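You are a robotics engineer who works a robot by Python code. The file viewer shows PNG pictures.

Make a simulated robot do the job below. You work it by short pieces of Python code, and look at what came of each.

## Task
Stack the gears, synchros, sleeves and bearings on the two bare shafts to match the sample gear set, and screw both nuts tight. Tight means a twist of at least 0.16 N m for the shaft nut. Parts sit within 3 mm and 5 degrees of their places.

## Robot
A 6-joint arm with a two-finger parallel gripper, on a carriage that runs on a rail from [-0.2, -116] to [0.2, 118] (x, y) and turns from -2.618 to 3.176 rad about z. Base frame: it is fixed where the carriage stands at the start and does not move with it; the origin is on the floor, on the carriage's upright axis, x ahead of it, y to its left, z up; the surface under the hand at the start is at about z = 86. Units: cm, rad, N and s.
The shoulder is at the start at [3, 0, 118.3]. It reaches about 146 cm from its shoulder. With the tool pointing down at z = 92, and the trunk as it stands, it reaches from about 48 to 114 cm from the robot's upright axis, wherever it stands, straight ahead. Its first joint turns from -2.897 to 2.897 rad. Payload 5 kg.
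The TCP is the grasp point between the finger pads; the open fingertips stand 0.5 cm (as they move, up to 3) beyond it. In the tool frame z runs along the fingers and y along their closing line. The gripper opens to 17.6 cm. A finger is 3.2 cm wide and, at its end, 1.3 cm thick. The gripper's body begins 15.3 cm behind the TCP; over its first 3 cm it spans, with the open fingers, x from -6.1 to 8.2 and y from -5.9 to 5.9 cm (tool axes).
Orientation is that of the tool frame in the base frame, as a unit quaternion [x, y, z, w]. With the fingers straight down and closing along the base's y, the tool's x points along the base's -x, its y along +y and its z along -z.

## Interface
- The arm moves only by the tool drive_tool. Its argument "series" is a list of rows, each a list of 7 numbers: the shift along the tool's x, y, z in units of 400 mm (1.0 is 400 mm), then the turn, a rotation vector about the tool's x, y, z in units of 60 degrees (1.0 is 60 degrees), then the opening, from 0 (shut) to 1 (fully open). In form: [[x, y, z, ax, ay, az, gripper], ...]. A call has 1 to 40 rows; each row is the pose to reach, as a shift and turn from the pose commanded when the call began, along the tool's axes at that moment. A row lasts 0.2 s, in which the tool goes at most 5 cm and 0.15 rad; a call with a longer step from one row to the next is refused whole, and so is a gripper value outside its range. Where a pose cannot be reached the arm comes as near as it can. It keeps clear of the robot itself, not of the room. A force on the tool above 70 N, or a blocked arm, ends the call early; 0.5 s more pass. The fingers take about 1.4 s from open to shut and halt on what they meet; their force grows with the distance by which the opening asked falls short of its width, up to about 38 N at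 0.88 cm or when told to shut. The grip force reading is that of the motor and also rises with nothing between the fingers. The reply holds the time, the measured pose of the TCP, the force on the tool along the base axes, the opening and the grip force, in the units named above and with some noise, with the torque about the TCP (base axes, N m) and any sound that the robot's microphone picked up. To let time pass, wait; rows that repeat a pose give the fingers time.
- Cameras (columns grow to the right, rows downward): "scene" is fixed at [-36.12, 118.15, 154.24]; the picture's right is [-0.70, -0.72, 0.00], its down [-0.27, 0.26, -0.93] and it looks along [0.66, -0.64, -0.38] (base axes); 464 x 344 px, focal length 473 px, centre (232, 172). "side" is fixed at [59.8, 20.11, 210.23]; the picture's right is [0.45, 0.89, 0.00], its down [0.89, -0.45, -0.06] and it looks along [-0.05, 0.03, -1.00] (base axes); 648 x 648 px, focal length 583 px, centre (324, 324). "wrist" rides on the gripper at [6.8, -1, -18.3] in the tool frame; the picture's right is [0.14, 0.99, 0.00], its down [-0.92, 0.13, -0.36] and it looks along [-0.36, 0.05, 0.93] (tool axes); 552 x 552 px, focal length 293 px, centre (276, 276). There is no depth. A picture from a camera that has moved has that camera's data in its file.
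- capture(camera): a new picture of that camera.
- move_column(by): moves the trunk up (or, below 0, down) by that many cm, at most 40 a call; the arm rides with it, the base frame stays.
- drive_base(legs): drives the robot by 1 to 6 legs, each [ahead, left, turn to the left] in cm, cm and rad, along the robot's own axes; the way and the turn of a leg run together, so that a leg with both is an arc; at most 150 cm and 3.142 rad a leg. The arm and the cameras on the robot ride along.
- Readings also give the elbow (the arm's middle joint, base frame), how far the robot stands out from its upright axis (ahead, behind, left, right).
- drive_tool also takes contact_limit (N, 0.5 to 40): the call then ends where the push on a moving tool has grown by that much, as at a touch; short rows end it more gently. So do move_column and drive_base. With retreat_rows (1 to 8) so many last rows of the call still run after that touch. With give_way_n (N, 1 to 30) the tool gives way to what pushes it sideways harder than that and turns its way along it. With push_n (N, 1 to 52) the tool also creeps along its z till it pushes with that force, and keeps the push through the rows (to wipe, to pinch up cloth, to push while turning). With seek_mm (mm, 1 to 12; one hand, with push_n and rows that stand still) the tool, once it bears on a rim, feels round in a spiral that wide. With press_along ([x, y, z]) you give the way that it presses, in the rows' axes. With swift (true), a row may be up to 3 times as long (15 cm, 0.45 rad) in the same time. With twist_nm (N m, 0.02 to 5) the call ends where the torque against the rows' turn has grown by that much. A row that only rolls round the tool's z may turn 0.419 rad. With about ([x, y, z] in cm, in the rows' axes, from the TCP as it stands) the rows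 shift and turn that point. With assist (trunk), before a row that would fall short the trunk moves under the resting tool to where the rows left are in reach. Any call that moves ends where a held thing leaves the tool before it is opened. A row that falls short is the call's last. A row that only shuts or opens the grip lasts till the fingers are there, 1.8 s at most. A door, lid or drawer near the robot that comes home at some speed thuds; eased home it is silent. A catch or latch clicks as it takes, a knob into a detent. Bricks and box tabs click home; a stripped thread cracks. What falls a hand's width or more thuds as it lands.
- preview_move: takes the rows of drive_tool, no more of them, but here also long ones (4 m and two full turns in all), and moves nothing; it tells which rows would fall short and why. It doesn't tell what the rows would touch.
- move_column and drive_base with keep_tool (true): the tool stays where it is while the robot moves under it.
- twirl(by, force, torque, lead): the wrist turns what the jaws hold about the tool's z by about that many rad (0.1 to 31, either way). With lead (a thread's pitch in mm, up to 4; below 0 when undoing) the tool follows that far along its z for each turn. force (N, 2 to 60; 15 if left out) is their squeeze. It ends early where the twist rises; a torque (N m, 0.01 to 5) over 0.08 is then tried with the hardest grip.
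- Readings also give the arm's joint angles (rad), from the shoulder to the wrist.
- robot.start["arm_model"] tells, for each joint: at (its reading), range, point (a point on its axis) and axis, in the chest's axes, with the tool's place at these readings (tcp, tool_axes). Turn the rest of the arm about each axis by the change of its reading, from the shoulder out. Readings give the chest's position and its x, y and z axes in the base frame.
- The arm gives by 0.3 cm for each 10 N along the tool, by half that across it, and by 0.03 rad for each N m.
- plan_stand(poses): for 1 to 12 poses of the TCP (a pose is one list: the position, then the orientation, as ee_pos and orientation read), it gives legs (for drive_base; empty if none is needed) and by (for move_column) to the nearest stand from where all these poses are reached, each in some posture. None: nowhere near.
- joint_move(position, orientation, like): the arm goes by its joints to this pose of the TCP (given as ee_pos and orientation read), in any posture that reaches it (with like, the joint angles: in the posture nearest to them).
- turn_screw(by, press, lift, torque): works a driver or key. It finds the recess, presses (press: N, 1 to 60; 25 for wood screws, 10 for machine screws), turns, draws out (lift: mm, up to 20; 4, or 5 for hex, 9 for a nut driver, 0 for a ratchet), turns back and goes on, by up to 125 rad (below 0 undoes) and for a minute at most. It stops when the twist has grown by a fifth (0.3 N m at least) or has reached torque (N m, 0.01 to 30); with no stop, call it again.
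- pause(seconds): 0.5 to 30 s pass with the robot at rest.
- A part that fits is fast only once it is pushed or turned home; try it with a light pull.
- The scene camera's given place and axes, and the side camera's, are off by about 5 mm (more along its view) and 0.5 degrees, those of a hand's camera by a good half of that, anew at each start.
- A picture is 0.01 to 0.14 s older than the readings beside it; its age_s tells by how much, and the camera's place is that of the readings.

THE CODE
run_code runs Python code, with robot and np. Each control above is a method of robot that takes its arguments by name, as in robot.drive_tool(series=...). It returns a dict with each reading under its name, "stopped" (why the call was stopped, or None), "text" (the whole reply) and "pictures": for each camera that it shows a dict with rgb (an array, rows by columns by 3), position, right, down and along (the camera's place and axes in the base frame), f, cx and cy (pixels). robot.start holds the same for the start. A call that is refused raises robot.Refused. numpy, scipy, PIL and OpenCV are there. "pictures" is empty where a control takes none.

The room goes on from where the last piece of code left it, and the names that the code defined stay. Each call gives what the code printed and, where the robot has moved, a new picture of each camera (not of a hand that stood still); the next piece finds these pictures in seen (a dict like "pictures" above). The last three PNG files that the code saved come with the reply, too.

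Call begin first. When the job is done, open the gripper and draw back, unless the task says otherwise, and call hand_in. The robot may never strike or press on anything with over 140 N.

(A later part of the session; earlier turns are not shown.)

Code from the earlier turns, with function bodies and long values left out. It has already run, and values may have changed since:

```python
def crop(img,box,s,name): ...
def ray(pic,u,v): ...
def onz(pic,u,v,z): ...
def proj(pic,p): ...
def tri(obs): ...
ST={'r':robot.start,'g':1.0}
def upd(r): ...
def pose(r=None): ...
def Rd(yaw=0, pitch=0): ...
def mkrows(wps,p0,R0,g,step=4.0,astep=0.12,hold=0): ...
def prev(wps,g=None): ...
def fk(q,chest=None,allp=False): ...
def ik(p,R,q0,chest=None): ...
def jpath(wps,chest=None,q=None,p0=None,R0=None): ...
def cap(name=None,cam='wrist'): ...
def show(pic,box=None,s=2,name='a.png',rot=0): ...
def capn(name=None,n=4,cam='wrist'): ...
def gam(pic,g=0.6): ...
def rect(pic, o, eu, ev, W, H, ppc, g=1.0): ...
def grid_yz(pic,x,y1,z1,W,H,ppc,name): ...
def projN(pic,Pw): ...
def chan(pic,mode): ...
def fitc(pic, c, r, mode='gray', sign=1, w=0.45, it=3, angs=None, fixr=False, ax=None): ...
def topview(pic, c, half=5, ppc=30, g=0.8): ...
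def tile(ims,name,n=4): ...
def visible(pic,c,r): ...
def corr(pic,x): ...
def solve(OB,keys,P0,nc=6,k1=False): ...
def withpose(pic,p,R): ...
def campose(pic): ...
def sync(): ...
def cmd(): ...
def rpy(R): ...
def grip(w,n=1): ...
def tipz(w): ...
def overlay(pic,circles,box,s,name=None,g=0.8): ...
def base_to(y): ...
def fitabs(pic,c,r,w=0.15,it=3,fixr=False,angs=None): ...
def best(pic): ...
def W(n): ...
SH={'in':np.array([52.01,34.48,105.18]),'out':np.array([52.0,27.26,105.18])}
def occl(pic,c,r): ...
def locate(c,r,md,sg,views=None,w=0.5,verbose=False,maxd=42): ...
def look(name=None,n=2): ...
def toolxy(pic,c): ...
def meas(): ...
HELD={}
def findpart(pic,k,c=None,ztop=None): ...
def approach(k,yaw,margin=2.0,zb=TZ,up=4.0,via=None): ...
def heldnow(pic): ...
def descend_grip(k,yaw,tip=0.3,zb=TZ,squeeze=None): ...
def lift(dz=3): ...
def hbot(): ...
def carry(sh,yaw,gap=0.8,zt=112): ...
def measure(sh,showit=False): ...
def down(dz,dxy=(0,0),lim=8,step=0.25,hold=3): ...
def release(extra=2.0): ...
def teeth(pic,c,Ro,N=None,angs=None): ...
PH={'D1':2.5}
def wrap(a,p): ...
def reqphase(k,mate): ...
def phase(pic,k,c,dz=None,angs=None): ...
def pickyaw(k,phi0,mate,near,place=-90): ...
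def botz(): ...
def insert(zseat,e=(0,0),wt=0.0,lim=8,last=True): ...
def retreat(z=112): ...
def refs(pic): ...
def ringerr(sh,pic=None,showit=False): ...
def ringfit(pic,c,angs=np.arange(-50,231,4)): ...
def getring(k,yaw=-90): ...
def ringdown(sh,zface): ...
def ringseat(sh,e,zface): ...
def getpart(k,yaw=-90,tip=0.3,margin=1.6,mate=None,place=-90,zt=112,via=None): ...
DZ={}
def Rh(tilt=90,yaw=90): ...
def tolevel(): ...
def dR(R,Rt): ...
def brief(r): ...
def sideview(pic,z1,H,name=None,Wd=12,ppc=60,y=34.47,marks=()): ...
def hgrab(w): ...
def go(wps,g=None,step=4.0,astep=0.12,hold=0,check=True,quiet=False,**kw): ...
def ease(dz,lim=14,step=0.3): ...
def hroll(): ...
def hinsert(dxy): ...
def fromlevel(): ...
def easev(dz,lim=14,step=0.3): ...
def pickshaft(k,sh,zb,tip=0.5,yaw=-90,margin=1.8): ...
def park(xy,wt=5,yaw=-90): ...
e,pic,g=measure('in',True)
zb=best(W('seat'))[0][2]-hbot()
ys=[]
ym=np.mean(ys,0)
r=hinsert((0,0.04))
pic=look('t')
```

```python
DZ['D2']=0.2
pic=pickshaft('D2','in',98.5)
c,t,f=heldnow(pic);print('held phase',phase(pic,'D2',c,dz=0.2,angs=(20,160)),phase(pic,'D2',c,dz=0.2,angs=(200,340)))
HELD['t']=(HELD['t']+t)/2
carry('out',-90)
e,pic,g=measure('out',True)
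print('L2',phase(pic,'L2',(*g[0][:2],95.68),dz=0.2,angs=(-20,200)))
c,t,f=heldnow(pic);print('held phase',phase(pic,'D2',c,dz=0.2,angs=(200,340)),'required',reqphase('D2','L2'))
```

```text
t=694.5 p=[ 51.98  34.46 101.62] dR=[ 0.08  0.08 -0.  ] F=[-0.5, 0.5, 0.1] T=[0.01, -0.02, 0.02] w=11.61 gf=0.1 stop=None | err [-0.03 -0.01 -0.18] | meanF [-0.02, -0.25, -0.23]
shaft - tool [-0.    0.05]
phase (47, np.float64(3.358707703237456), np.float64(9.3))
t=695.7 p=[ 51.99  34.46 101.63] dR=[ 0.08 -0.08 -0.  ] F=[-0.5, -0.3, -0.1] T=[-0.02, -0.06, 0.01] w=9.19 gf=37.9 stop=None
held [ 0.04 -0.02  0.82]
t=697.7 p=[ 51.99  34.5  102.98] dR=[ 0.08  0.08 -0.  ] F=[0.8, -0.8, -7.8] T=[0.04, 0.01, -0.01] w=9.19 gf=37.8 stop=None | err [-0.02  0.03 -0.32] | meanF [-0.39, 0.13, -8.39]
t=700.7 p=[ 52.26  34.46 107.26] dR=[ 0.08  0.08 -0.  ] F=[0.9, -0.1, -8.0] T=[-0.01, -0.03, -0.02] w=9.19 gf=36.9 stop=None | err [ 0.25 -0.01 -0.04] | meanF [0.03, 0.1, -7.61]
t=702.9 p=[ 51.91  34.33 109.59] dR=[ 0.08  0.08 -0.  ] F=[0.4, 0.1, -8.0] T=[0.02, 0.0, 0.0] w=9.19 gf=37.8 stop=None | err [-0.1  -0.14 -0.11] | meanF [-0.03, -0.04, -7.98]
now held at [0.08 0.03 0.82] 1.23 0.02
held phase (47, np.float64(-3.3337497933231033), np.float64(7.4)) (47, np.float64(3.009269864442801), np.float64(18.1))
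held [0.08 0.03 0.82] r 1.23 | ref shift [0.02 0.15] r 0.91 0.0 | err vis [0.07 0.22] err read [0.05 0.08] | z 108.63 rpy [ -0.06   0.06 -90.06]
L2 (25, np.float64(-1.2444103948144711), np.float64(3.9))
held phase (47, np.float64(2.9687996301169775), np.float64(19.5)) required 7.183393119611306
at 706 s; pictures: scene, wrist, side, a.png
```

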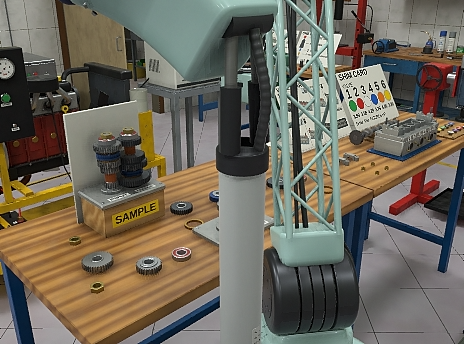

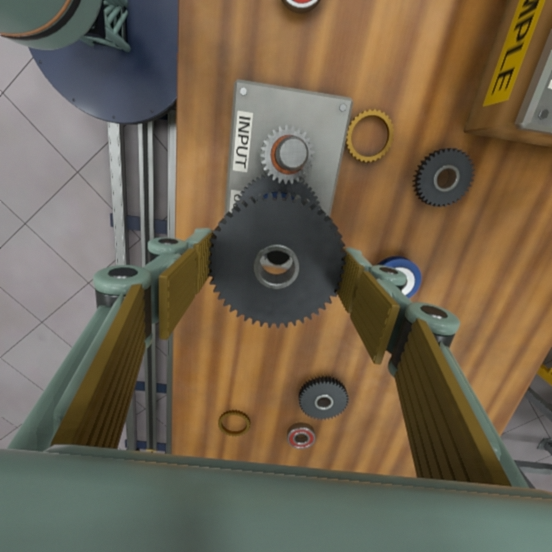

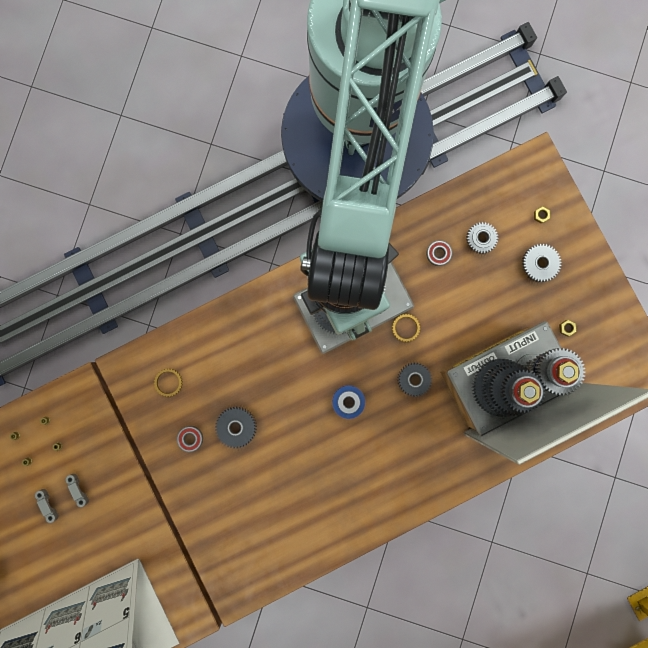

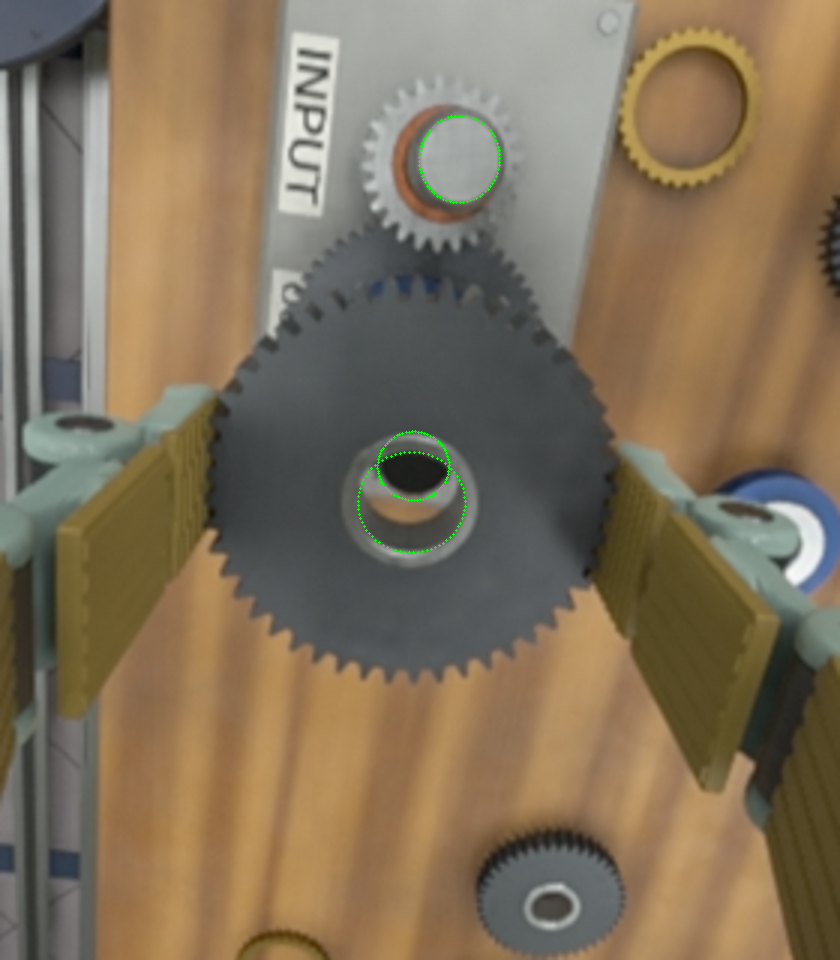

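```python
pm=phase(pic,'L2',(*g[0][:2],95.68),dz=0.2,angs=(235,305));print('L2 facing side',pm)
PH['L2']=pm[1];need=reqphase('D2','L2');d=wrap(need-4.2,360/47);print('need',need,'turn',d)
go([(cmd()[0]+(e[0]*0.7,e[1]*0.7,0.3),Rd(-90+d))],hold=3,check=False)
e,pic,g=measure('out')
r=insert(93.45,e,wt=8)
show(gam(W('seat'),0.7),(200,120,360,280),6,'a.png')
```

```text
L2 facing side (25, np.float64(-0.22572076888950057), np.float64(30.2))
need 0.12006423877096584 turn 3.579638706856072
t=706.7 p=[ 52.01  27.28 109.17] dR=[ 0.24  0.09 -0.18] F=[-0.4, -0.6, -7.9] T=[0.0, 0.02, -0.03] w=9.19 gf=37.7 stop=None | err [-0.03 -0.09 -0.13] | meanF [0.25, 0.23, -8.09]
held [ 0.03 -0.    0.82] r 1.23 | ref shift [ 0.01 -0.01] r 0.91 0.01 | err vis [-0.01  0.02] err read [-0.01  0.03] | z 109.03 rpy [ -0.11   0.19 -86.64]
t=710.1 p=[ 52.06  27.3  106.83] dR=[ 0.24  0.09 -0.18] F=[-0.4, -1.2, -8.5] T=[0.02, 0.0, -0.03] w=9.19 gf=37.7 stop=None | meanF [-0.39, -0.48, -8.3] | bottom z 103.81
t=712.9 p=[ 52.04  27.43 104.89] dR=[ 0.16  0.01 -0.18] F=[-1.2, 0.2, -8.7] T=[-0.02, 0.03, 0.01] w=9.19 gf=37.2 stop=None | meanF [-0.13, -0.25, -7.99] | bottom z 101.87
t=716.1 p=[51.96 27.4  98.71] dR=[ 0.16  0.01 -0.09] F=[-2.3, -1.5, -7.4] T=[-0.05, 0.03, -0.01] w=9.19 gf=38.1 stop=None | meanF [-2.39, -2.66, -8.09] | bottom z 95.69
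t=717.9 p=[52.02 27.29 96.96] dR=[ 0.16  0.01 -0.09] F=[-1.1, 0.5, -7.7] T=[-0.02, 0.01, 0.01] w=9.19 gf=37.4 stop=None | meanF [-1.59, -0.08, -8.24] | bottom z 93.94
t=720.2 p=[52.06 27.35 96.75] dR=[ 0.16  0.01 -0.09] F=[0.1, 0.4, -5.9] T=[0.01, 0.0, 0.02] w=9.19 gf=38.0 stop=stopped in row 9: the force on the tool changed by as much | meanF None | bottom z 93.73
SEAT bottom z 93.59 expected 93.45 stopped True
at 720 s; pictures: scene, wrist, side, a.png
```

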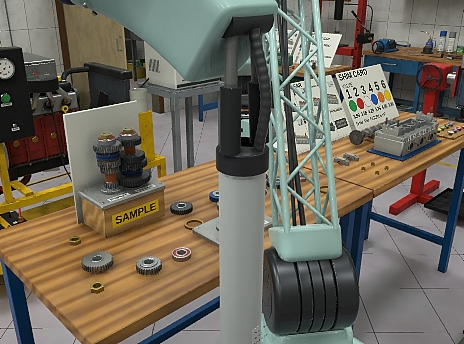

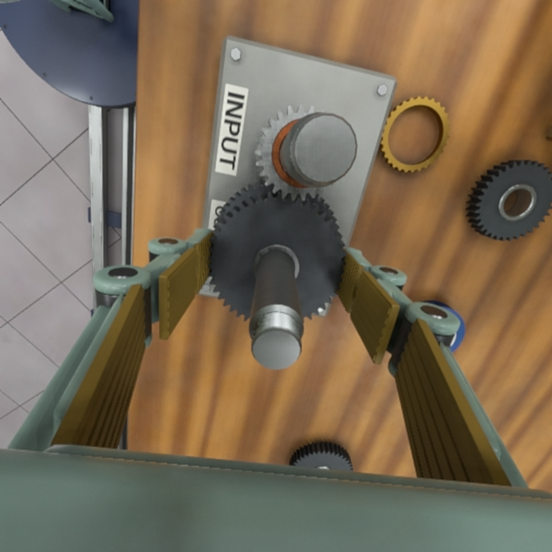

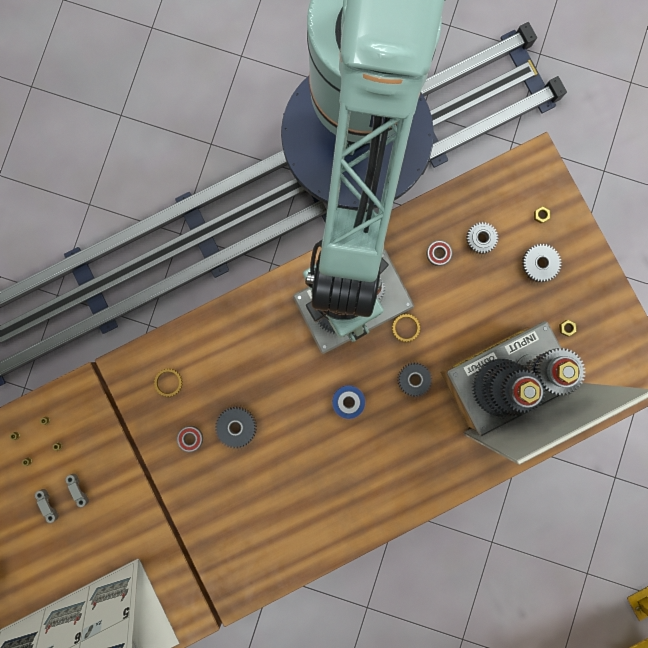

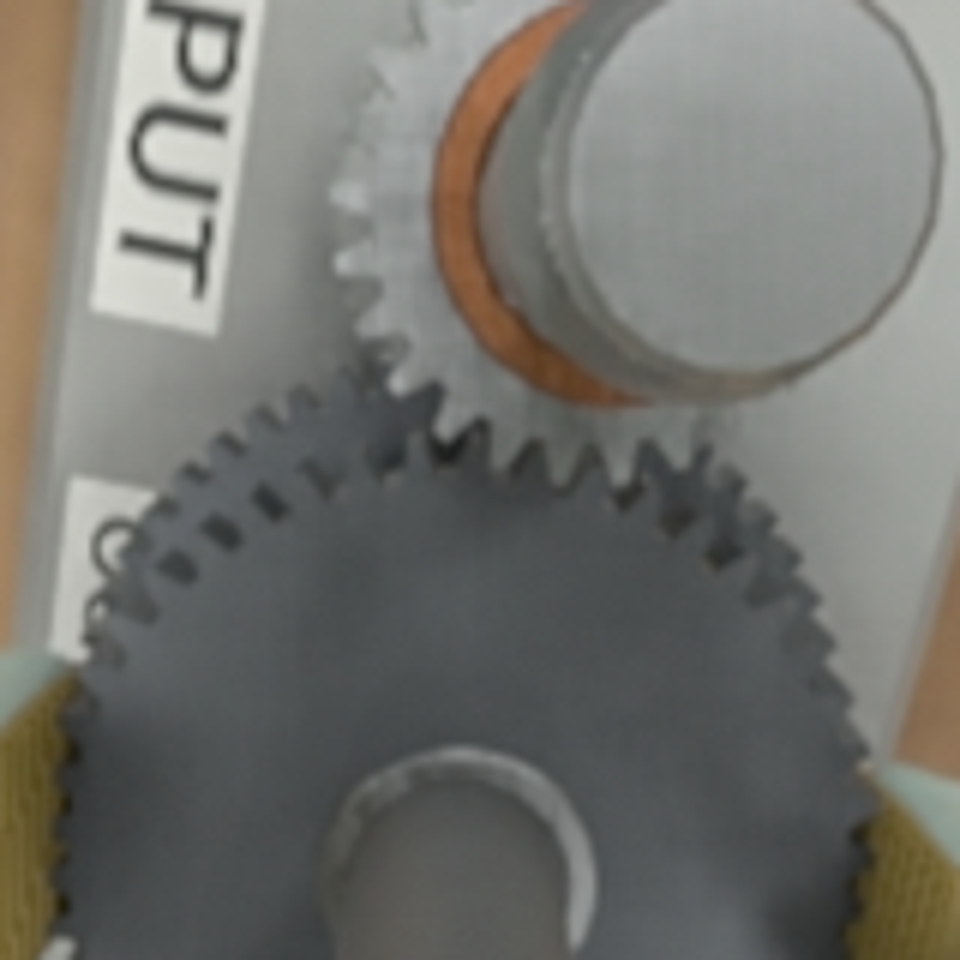

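```python
release(2.2);retreat()
getpart('D3',via=[((60,5,112),Rd(-90))])
carry('out',-90)
e,pic,g=measure('out',True)
```

```text
t=720.8 p=[52.07 27.26 96.66] dR=[ 0.16  0.01 -0.09] F=[0.7, 0.5, 0.8] T=[-0.03, -0.01, -0.01] w=9.45 gf=0.2 stop=None
t=721.7 p=[52.06 27.26 96.66] dR=[ 0.16  0.01 -0.09] F=[0.1, -0.6, -0.2] T=[-0.03, -0.01, 0.02] w=11.36 gf=0.0 stop=None
t=725.4 p=[ 51.93  27.29 111.86] dR=[ 0.07 -0.02 -0.  ] F=[-0.7, -1.4, -0.9] T=[-0.01, -0.01, -0.01] w=11.36 gf=0.1 stop=None | err [-0.08 -0.03 -0.14] | meanF None
D3 seen [64.38 -2.96 87.85] r 1.25 res 0.011 1.0 tool [64.42 -2.87 93.89] cmd [64.22 -3.   93.71]
phase (41, np.float64(3.477225451220771), np.float64(8.2))
t=731.5 p=[64.36 -2.8  89.04] dR=[-0.16 -0.16 -0.  ] F=[0.3, 0.0, 1.1] T=[0.02, 0.0, 0.0] w=10.15 gf=0.1 stop=None | err [-0.02  0.16 -0.04] | meanF [0.32, 0.27, -0.26]
before grip: part-tool [-0.03 -0.09 -1.1 ] tool z err -0.14
t=732.7 p=[64.36 -2.8  89.04] dR=[-0.16 -0.   -0.  ] F=[0.3, 0.4, -0.4] T=[0.01, 0.05, 0.0] w=7.99 gf=37.1 stop=None
held at (tool) [-0.09 -0.02  1.1 ] 1.26 0.011
t=734.4 p=[64.44 -3.05 91.95] dR=[ 0.   -0.16 -0.  ] F=[-0.1, 0.0, -6.5] T=[0.04, 0.0, -0.01] w=7.99 gf=37.0 stop=None | err [ 0.06 -0.09 -0.13] | meanF [0.04, 0.25, -5.61]
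mean force [0.04, 0.25, -5.61]
now held at [-0.06 -0.05  1.1 ] r 1.27 res 0.01
held [-0.03 -0.02  1.1 ] r 1.23 | ref shift [0.06 0.05] r 0.91 0.01 | err vis [0.   0.14] err read [-0.06  0.09] | z 109.01 rpy [  0.05   0.07 -90.07]
at 740 s; pictures: scene, wrist, side, a.png
```

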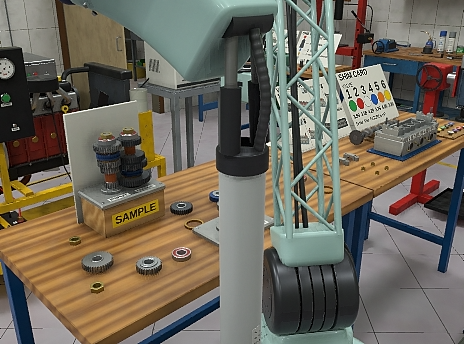

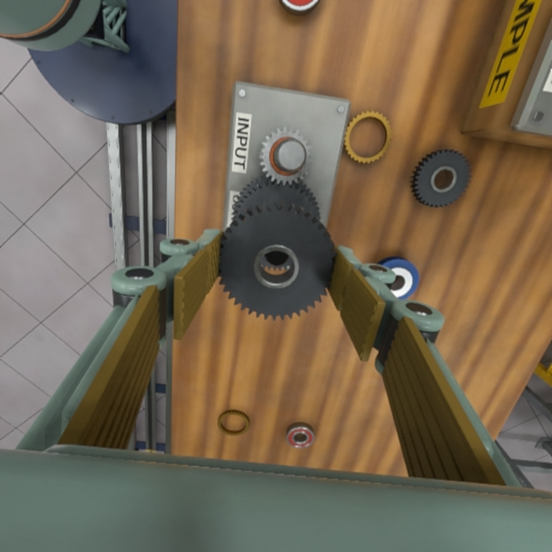

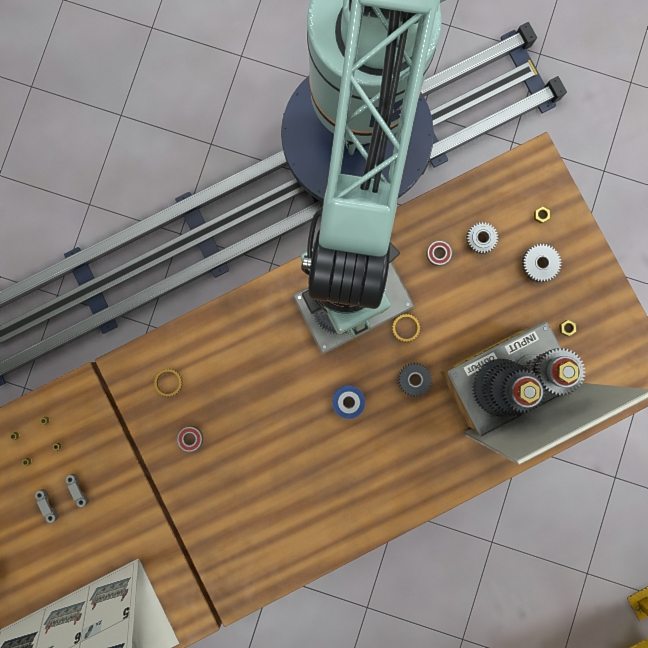

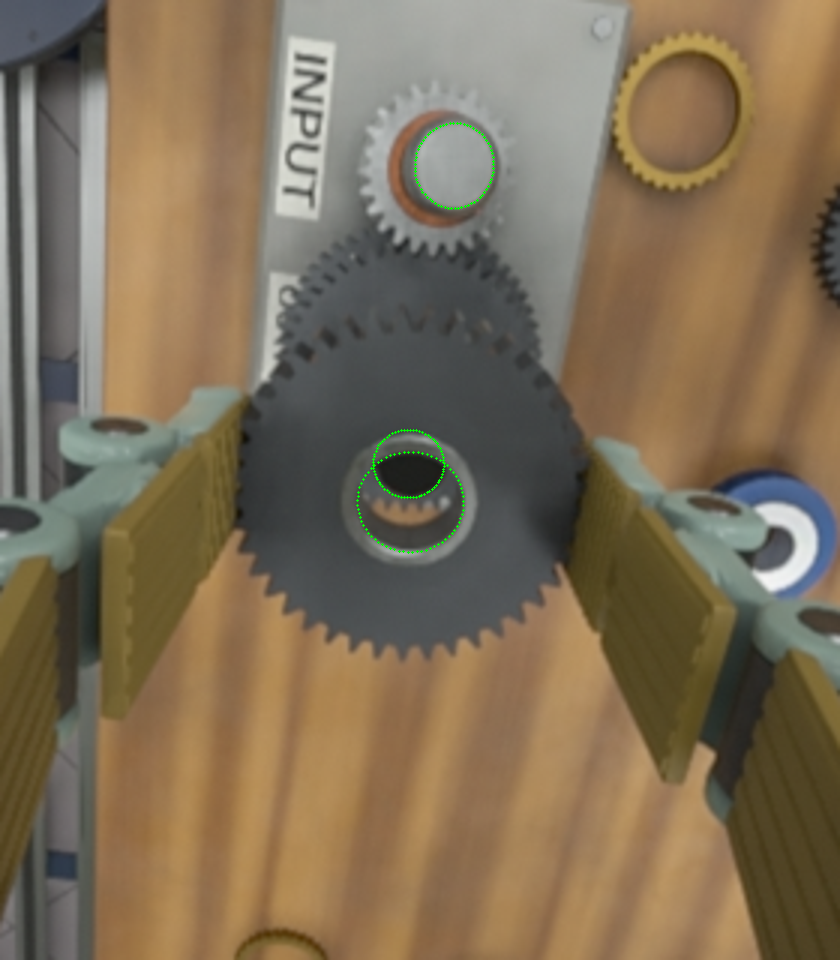

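```python
r=insert(95.68,e,wt=6)
zb=best(W('seat'))[0][2]-hbot();assert r['stopped'] and abs(zb-95.68)<0.3
release(2.2);retreat()
pic=pickshaft('slvB','in',95.7,tip=0.6,margin=2.2)
carry('out',-90)
e,pic,g=measure('out',True)
```

```text
t=742.9 p=[ 52.02  27.45 107.  ] dR=[ 0.08 -0.08 -0.  ] F=[-0.2, -0.4, -6.4] T=[-0.01, -0.01, 0.02] w=7.99 gf=37.7 stop=None | meanF [-0.18, 0.03, -5.7] | bottom z 103.9
t=745.7 p=[ 51.97  27.34 105.16] dR=[ 0.08 -0.24 -0.  ] F=[3.9, 0.3, -5.2] T=[0.0, -0.06, -0.04] w=7.99 gf=37.3 stop=None | meanF [4.47, -0.25, -4.73] | bottom z 102.06
t=749.1 p=[52.05 27.38 99.31] dR=[ 0.08 -0.08 -0.08] F=[0.1, 0.6, -5.6] T=[-0.01, -0.01, 0.0] w=7.99 gf=37.4 stop=None | meanF [0.82, -0.17, -5.95] | bottom z 96.21
t=751.2 p=[51.9  27.36 98.9 ] dR=[ 0.08 -0.08 -0.08] F=[-0.6, 0.3, -5.7] T=[0.03, 0.03, 0.0] w=7.99 gf=37.2 stop=stopped in row 8: the force on the tool changed by as muc | meanF None | bottom z 95.8
SEAT bottom z 95.69 expected 95.68 stopped True
t=751.8 p=[51.94 27.5  98.88] dR=[ 0.08 -0.08 -0.08] F=[-0.3, -0.1, -0.4] T=[0.01, -0.08, 0.0] w=8.24 gf=0.1 stop=None
t=752.5 p=[51.94 27.5  98.88] dR=[ 0.08 -0.08 -0.08] F=[0.7, -0.1, -0.1] T=[-0.03, 0.02, -0.02] w=10.16 gf=0.1 stop=None
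t=755.9 p=[ 51.95  27.5  112.1 ] dR=[-0.06 -0.   -0.02] F=[0.6, 0.1, -0.7] T=[0.06, 0.0, 0.01] w=10.16 gf=0.0 stop=None | err [ 0.06 -0.01  0.1 ] | meanF None
t=762.4 p=[52.   34.36 99.35] dR=[ 0.16  0.16 -0.16] F=[0.1, 0.0, 0.3] T=[0.01, 0.0, -0.04] w=5.4 gf=0.0 stop=None | err [-0.01 -0.11 -0.05] | meanF [0.16, -0.24, 0.08]
shaft - tool [0.03 0.18]
t=763.8 p=[51.99 34.36 99.35] dR=[ 0.16  0.16 -0.16] F=[-0.4, 0.2, -0.9] T=[0.01, 0.02, 0.01] w=3.29 gf=37.2 stop=None
held [0.17 0.04 0.76]
t=765.8 p=[ 52.12  34.36 100.88] dR=[ 0.08  0.08 -0.16] F=[-0.5, -0.9, -0.4] T=[-0.03, 0.02, -0.01] w=3.29 gf=37.6 stop=None | err [ 0.11 -0.11 -0.02] | meanF [-0.5, -0.11, -0.34]
t=768.8 p=[ 52.04  34.4  104.97] dR=[ 0.16  0.   -0.16] F=[0.2, -0.4, -1.1] T=[0.0, 0.0, -0.01] w=3.29 gf=37.0 stop=None | err [ 0.03 -0.07  0.07] | meanF [-0.3, -0.02, -0.46]
t=771.8 p=[ 52.15  34.5  108.78] dR=[ 0.16  0.   -0.16] F=[0.2, -0.2, -0.5] T=[-0.04, -0.01, 0.0] w=3.29 gf=37.7 stop=None | err [ 0.14  0.03 -0.12] | meanF [0.41, 0.29, -0.64]
t=773.7 p=[ 52.15  34.26 110.32] dR=[ 0.08  0.08 -0.16] F=[1.3, -0.2, 0.1] T=[0.02, -0.04, 0.01] w=3.29 gf=37.4 stop=None | err [ 0.14 -0.21  0.08] | meanF [0.41, -0.04, -0.82]
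now held at [0.31 0.24 0.76] 1.38 0.041
held [0.16 0.24 0.76] r 1.38 | ref shift [0.04 0.07] r 0.91 0.0 | err vis [-0.27  0.15] err read [-0.31  0.08] | z 109.37 rpy [  0.04   0.09 -90.24]
at 776 s; pictures: scene, wrist, side, a.png
```

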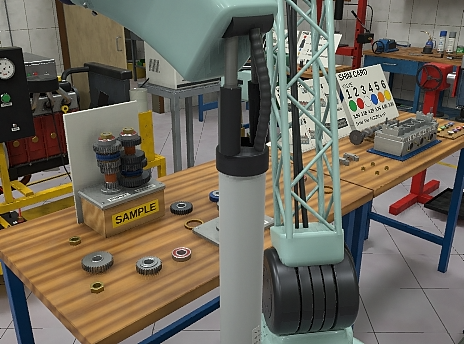

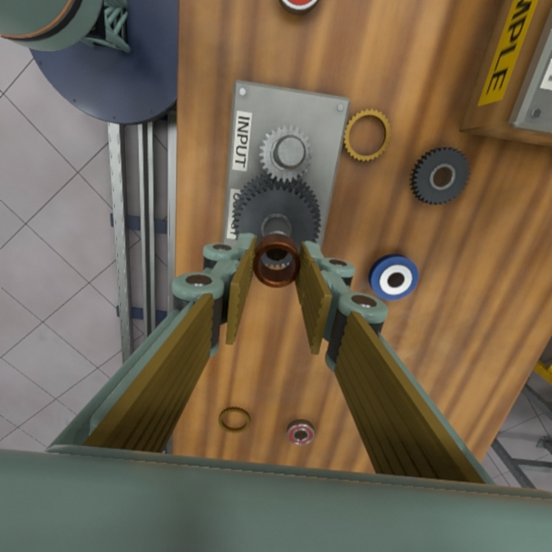

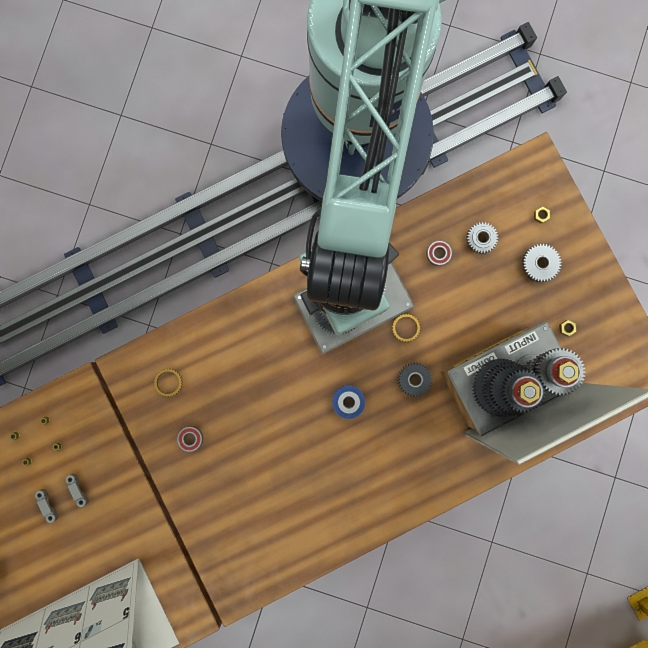

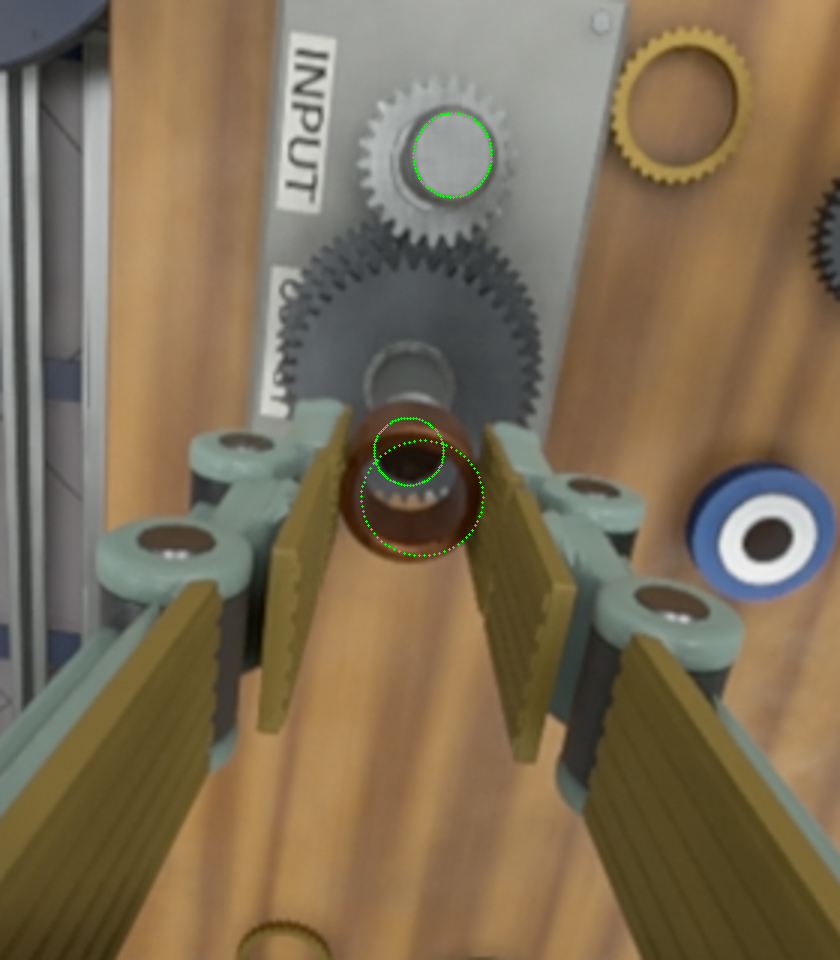

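```python
r=insert(97.7,(-0.03,0.14))
zb=best(W('seat'))[0][2]-hbot();assert r['stopped'] and abs(zb-97.7)<0.3
release(2.4);retreat()
pic=look('t');pm=phase(pic,'D3',(*refs(pic)['out'][0][:2],97.7),dz=0.2,angs=(40,140));print('D3 phase',pm,PH['D3'])
getpart('L3',mate='D3')
carry('in',-90)
e,pic,g=measure('in',True)
```

```text
t=779.3 p=[ 52.1   27.14 107.57] dR=[ 0.16  0.   -0.16] F=[0.9, -0.1, -0.9] T=[0.0, -0.01, 0.01] w=3.29 gf=37.5 stop=None | meanF [0.12, 0.08, -1.3] | bottom z 104.01
t=782.1 p=[ 52.06  27.13 105.59] dR=[ 0.16  0.   -0.16] F=[3.6, 0.9, 0.0] T=[0.05, -0.07, 0.04] w=3.29 gf=37.6 stop=None | meanF [2.34, 0.69, -0.2] | bottom z 102.03
t=784.7 p=[ 52.08  27.2  101.93] dR=[ 0.08  0.08 -0.16] F=[0.2, 0.2, -0.4] T=[-0.03, -0.02, 0.01] w=3.29 gf=37.6 stop=None | meanF [-0.89, -0.09, -1.1] | bottom z 98.37
t=787.1 p=[ 52.03  27.17 101.41] dR=[ 0.08 -0.08 -0.16] F=[1.1, 0.5, -0.3] T=[-0.01, 0.0, 0.05] w=3.29 gf=37.8 stop=stopped in row 9: the force on the tool changed by as  | meanF None | bottom z 97.85
SEAT bottom z 97.74 expected 97.7 stopped True
t=787.8 p=[ 52.03  27.17 101.41] dR=[ 0.08 -0.08 -0.16] F=[-0.6, 0.6, 0.1] T=[-0.01, -0.01, -0.01] w=3.6 gf=0.3 stop=None
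t=788.8 p=[ 52.03  27.17 101.41] dR=[ 0.08 -0.08 -0.16] F=[0.1, 0.5, 0.1] T=[0.03, -0.01, -0.01] w=5.67 gf=0.1 stop=None
t=791.8 p=[ 52.06  27.24 111.96] dR=[ 0.   -0.08  0.03] F=[-0.2, -0.5, -0.5] T=[0.01, -0.01, 0.02] w=5.67 gf=0.2 stop=None | err [-0.02  0.08 -0.04] | meanF None
D3 phase (41, np.float64(-4.141798820758352), np.float64(10.4)) 3.477225451220775
L3 seen [52.46 61.33 88.05] r 1.25 res 0.011 1.0 tool [52.15 61.19 93.95] cmd [52.43 61.38 94.08]
phase (31, np.float64(2.256935237270188), np.float64(23.2))
pick yaw -94.7570569078894
t=798.4 p=[52.52 61.26 89.26] dR=[-0.16  0.17  0.62] F=[0.1, -0.8, -0.2] T=[0.0, -0.02, 0.03] w=8.22 gf=0.0 stop=None | err [ 0.06 -0.07  0.05] | meanF [-0.23, 0.13, 0.15]
before grip: part-tool [ 0.01  0.04 -1.08] tool z err -0.08
t=799.6 p=[52.52 61.26 89.26] dR=[-0.16  0.01  0.3 ] F=[-0.3, -0.3, 0.1] T=[0.01, -0.02, 0.0] w=5.96 gf=37.7 stop=None
held at (tool) [ 0.1  -0.04  1.07] 1.23 0.012
t=801.3 p=[52.33 61.41 92.11] dR=[-0.16  0.01  0.3 ] F=[0.7, -0.6, -3.4] T=[0.01, 0.02, -0.01] w=5.96 gf=37.8 stop=None | err [-0.13  0.08 -0.1 ] | meanF [-0.18, -0.11, -2.87]
mean force [-0.18, -0.11, -2.87]
now held at [0.   0.   1.07] r 1.25 res 0.011
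held [ 0.04 -0.02  1.07] r 1.24 | ref shift [-0.07 -0.09] r 0.9 0.011 | err vis [-0.03 -0.  ] err read [0.04 0.09] | z 109.17 rpy [  0.02  -0.04 -89.82]
at 807 s; pictures: scene, wrist, side, a.png
```

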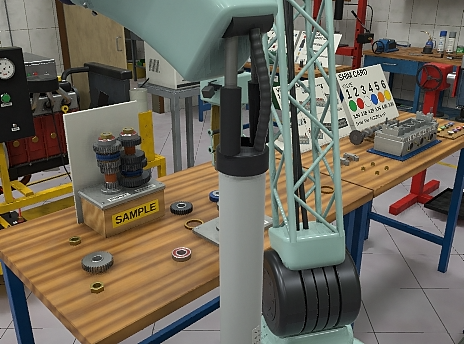

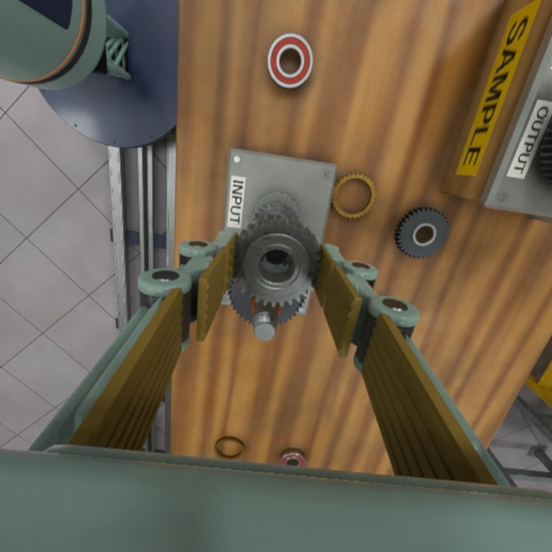

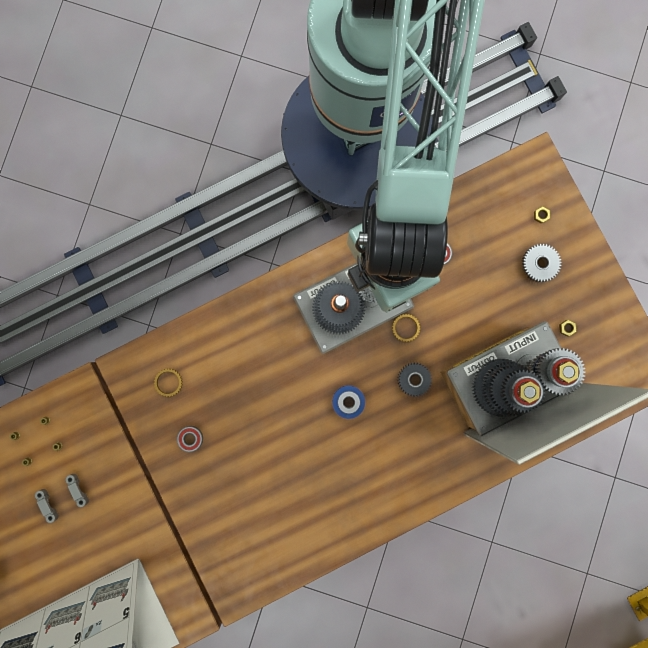

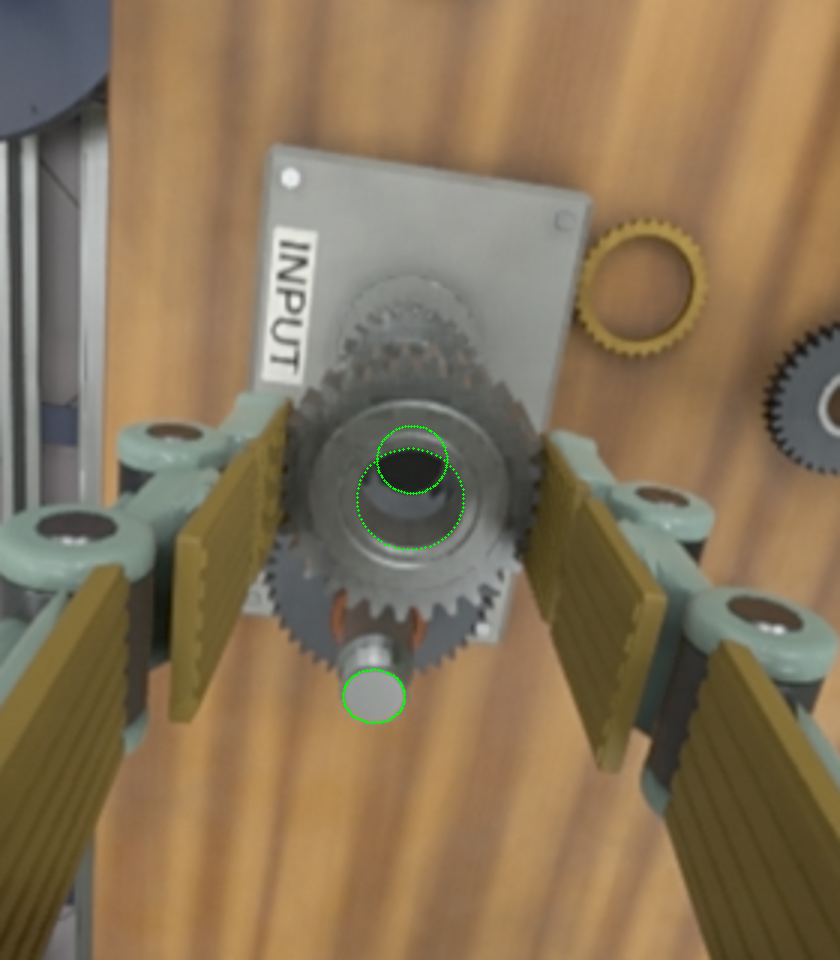

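```python
go([(cmd()[0],Rd(-91))],hold=1,check=False,quiet=True)
r=insert(95.7,e)
zb=best(W('seat'))[0][2]-hbot();assert r['stopped'] and abs(zb-95.7)<0.3
release(2.2);retreat()
pic=look('t');show(gam(pic,0.7),(210,180,340,330),6,'c.png')
go([((58,37,112),Rd(-135))],quiet=True)
getring('ringD',-179)
go([((62.2,38.1,112),None),((58,37,112),Rd(-135))],step=2.5,quiet=True)
e=ringdown('in',97.5)
```

```text
t=810.0 p=[ 52.23  34.41 107.38] dR=[ 0.08 -0.08  0.35] F=[-0.6, -0.5, -3.7] T=[-0.01, -0.02, -0.03] w=5.96 gf=37.6 stop=None | meanF [0.21, -0.44, -3.22] | bottom z 104.11
t=812.8 p=[ 52.    34.44 105.2 ] dR=[ 0.08 -0.08  0.35] F=[-0.2, 0.3, -3.5] T=[-0.02, 0.04, 0.02] w=5.96 gf=37.9 stop=None | meanF [-0.93, 0.64, -3.29] | bottom z 101.93
t=816.0 p=[52.12 34.45 99.5 ] dR=[ 0.16 -0.    0.35] F=[-0.3, 2.5, -2.5] T=[0.1, 0.02, 0.0] w=5.96 gf=38.0 stop=None | meanF [-0.62, 2.79, -3.15] | bottom z 96.23
t=819.2 p=[51.99 34.47 98.96] dR=[ 0.08 -0.08  0.35] F=[-0.4, 0.0, -3.4] T=[0.03, 0.0, 0.05] w=5.96 gf=37.7 stop=stopped in row 13: the force on the tool changed by as mu | meanF None | bottom z 95.69
SEAT bottom z 95.58 expected 95.7 stopped True
t=819.7 p=[52.   34.46 98.97] dR=[0.   0.   0.35] F=[0.0, 0.8, -0.5] T=[0.0, 0.0, -0.01] w=6.25 gf=0.1 stop=None
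t=820.7 p=[52.   34.46 98.96] dR=[0.   0.   0.35] F=[-0.2, -0.4, -0.7] T=[0.01, -0.03, -0.01] w=8.15 gf=0.0 stop=None
t=824.0 p=[ 52.01  34.5  112.05] dR=[ 0.1  -0.09  0.05] F=[0.1, 0.5, 0.7] T=[0.02, 0.02, -0.01] w=8.15 gf=0.0 stop=None | err [-0.01  0.03  0.05] | meanF None
ringD seen [62.04 38.38 86.65] r 2.35 res 0.009 0.88 tool [62.45 38.2  92.92] cmd [62.2 38.1 92.7]
t=831.3 p=[62.05 38.38 89.14] dR=[0.   0.   0.03] F=[-0.6, 0.2, -0.9] T=[0.0, 0.01, 0.01] w=7.61 gf=0.0 stop=None | err [ 0.01 -0.    0.02] | meanF [-0.12, -0.35, -0.19]
before grip: part-tool [ 0.15  0.03 -2.35] tool z err -0.12
t=832.9 p=[62.04 38.37 89.14] dR=[0.   0.   0.03] F=[-0.8, 0.4, -0.7] T=[-0.05, -0.03, -0.01] w=5.74 gf=37.8 stop=None
held at (tool) [0.14 0.01 2.35] 2.35 0.009
t=834.6 p=[62.09 38.31 91.99] dR=[0.   0.   0.03] F=[0.0, -0.9, -0.7] T=[-0.02, 0.02, -0.02] w=5.74 gf=37.9 stop=None | err [ 0.05 -0.07 -0.13] | meanF [-0.17, 0.18, -0.33]
mean force [-0.17, 0.18, -0.33]
now held at [ 0.16 -0.05  2.35] r 2.36 res 0.011
t=845.3 p=[ 52.1   34.23 101.52] dR=[ 0.   -0.16 -0.  ] F=[-0.3, -0.4, -1.2] T=[0.03, 0.04, 0.0] w=5.74 gf=37.4 stop=None | meanF [0.01, 0.06, -0.54] | bottom z 98.37
  ref in [ 0.166 -0.05 ] r 0.909 0.009 -> err [0.066 0.078]
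  ref out [ 0.167 -0.097] r 0.902 0.01 -> err [0.067 0.031]
  by reading [-0.1    0.128] bottom z 98.25 rpy [  0.15  -0.05 -90.06]
at 845 s; pictures: scene, wrist, side, c.png, a.png
```

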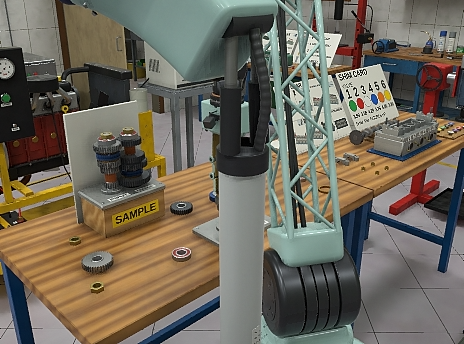

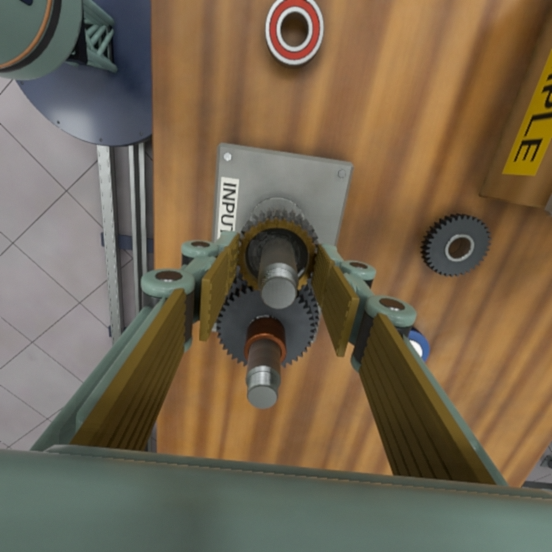

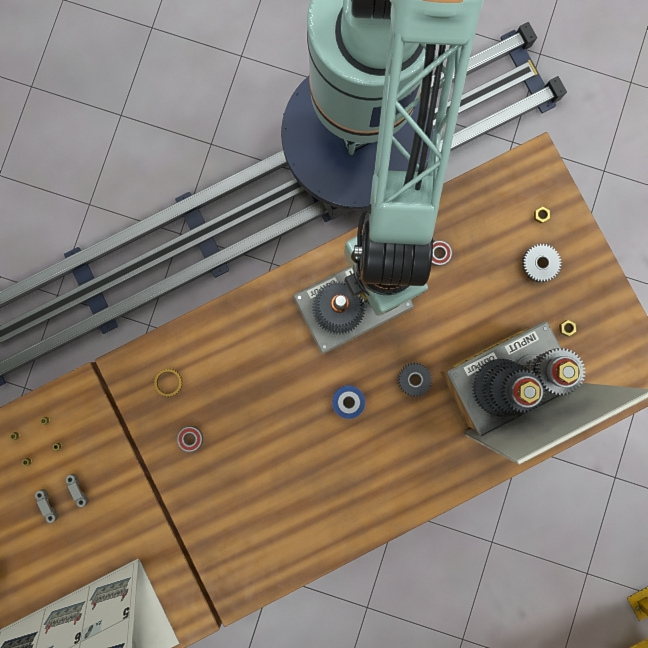

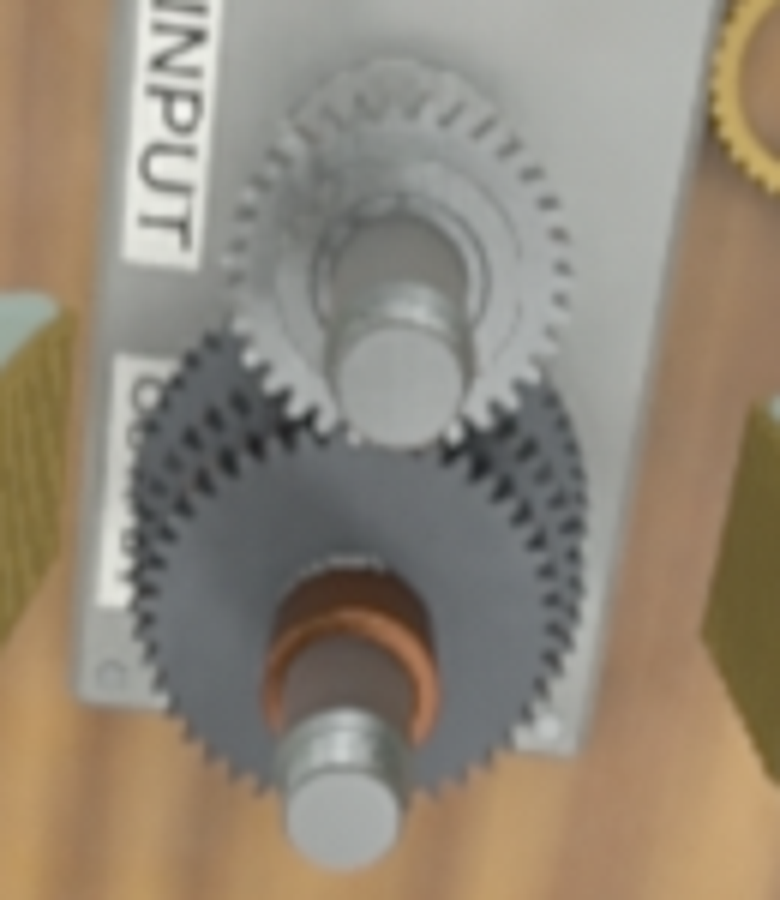

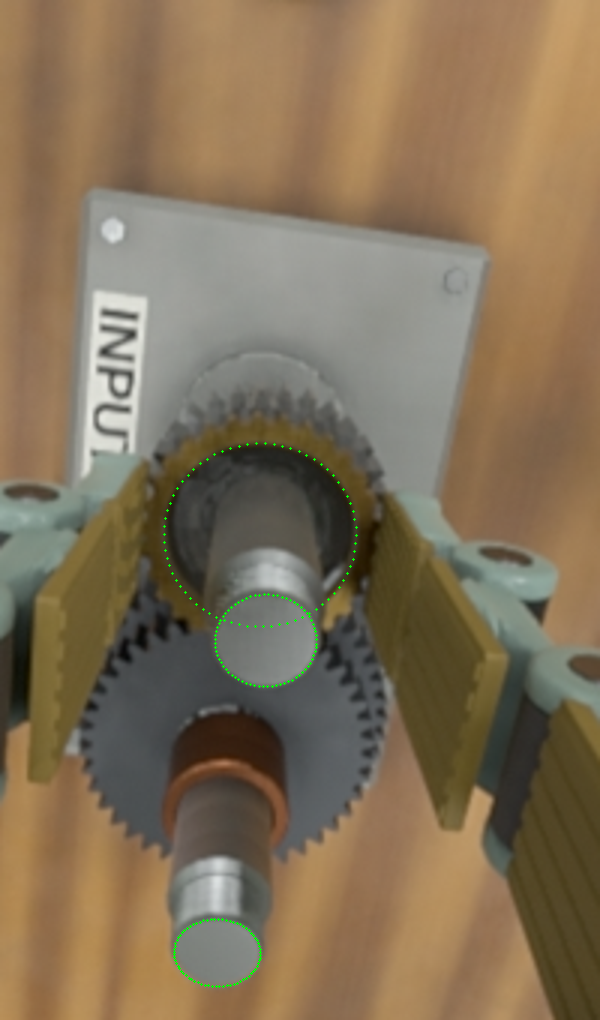

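```python
e=ringseat('in',(0.04,0.05),97.5)
```

```text
t=849.7 p=[ 51.94  34.37 100.76] dR=[-0.16 -0.16 -0.  ] F=[-0.2, 0.5, -1.3] T=[-0.03, -0.01, -0.01] w=5.74 gf=37.6 stop=stopped in row 19: the force on the tool changed b | meanF None | bottom z 97.61
bottom z 97.46 expected 97.5
  ref in [ 0.037 -0.036] r 0.906 0.008 -> err [0.08 0.01]
  ref out [ 0.032 -0.07 ] r 0.899 0.008 -> err [ 0.075 -0.023]
  by reading [0.043 0.046] bottom z 97.46 rpy [  0.15  -0.2  -90.09]
at 850 s; pictures: scene, wrist, side, b.png
```

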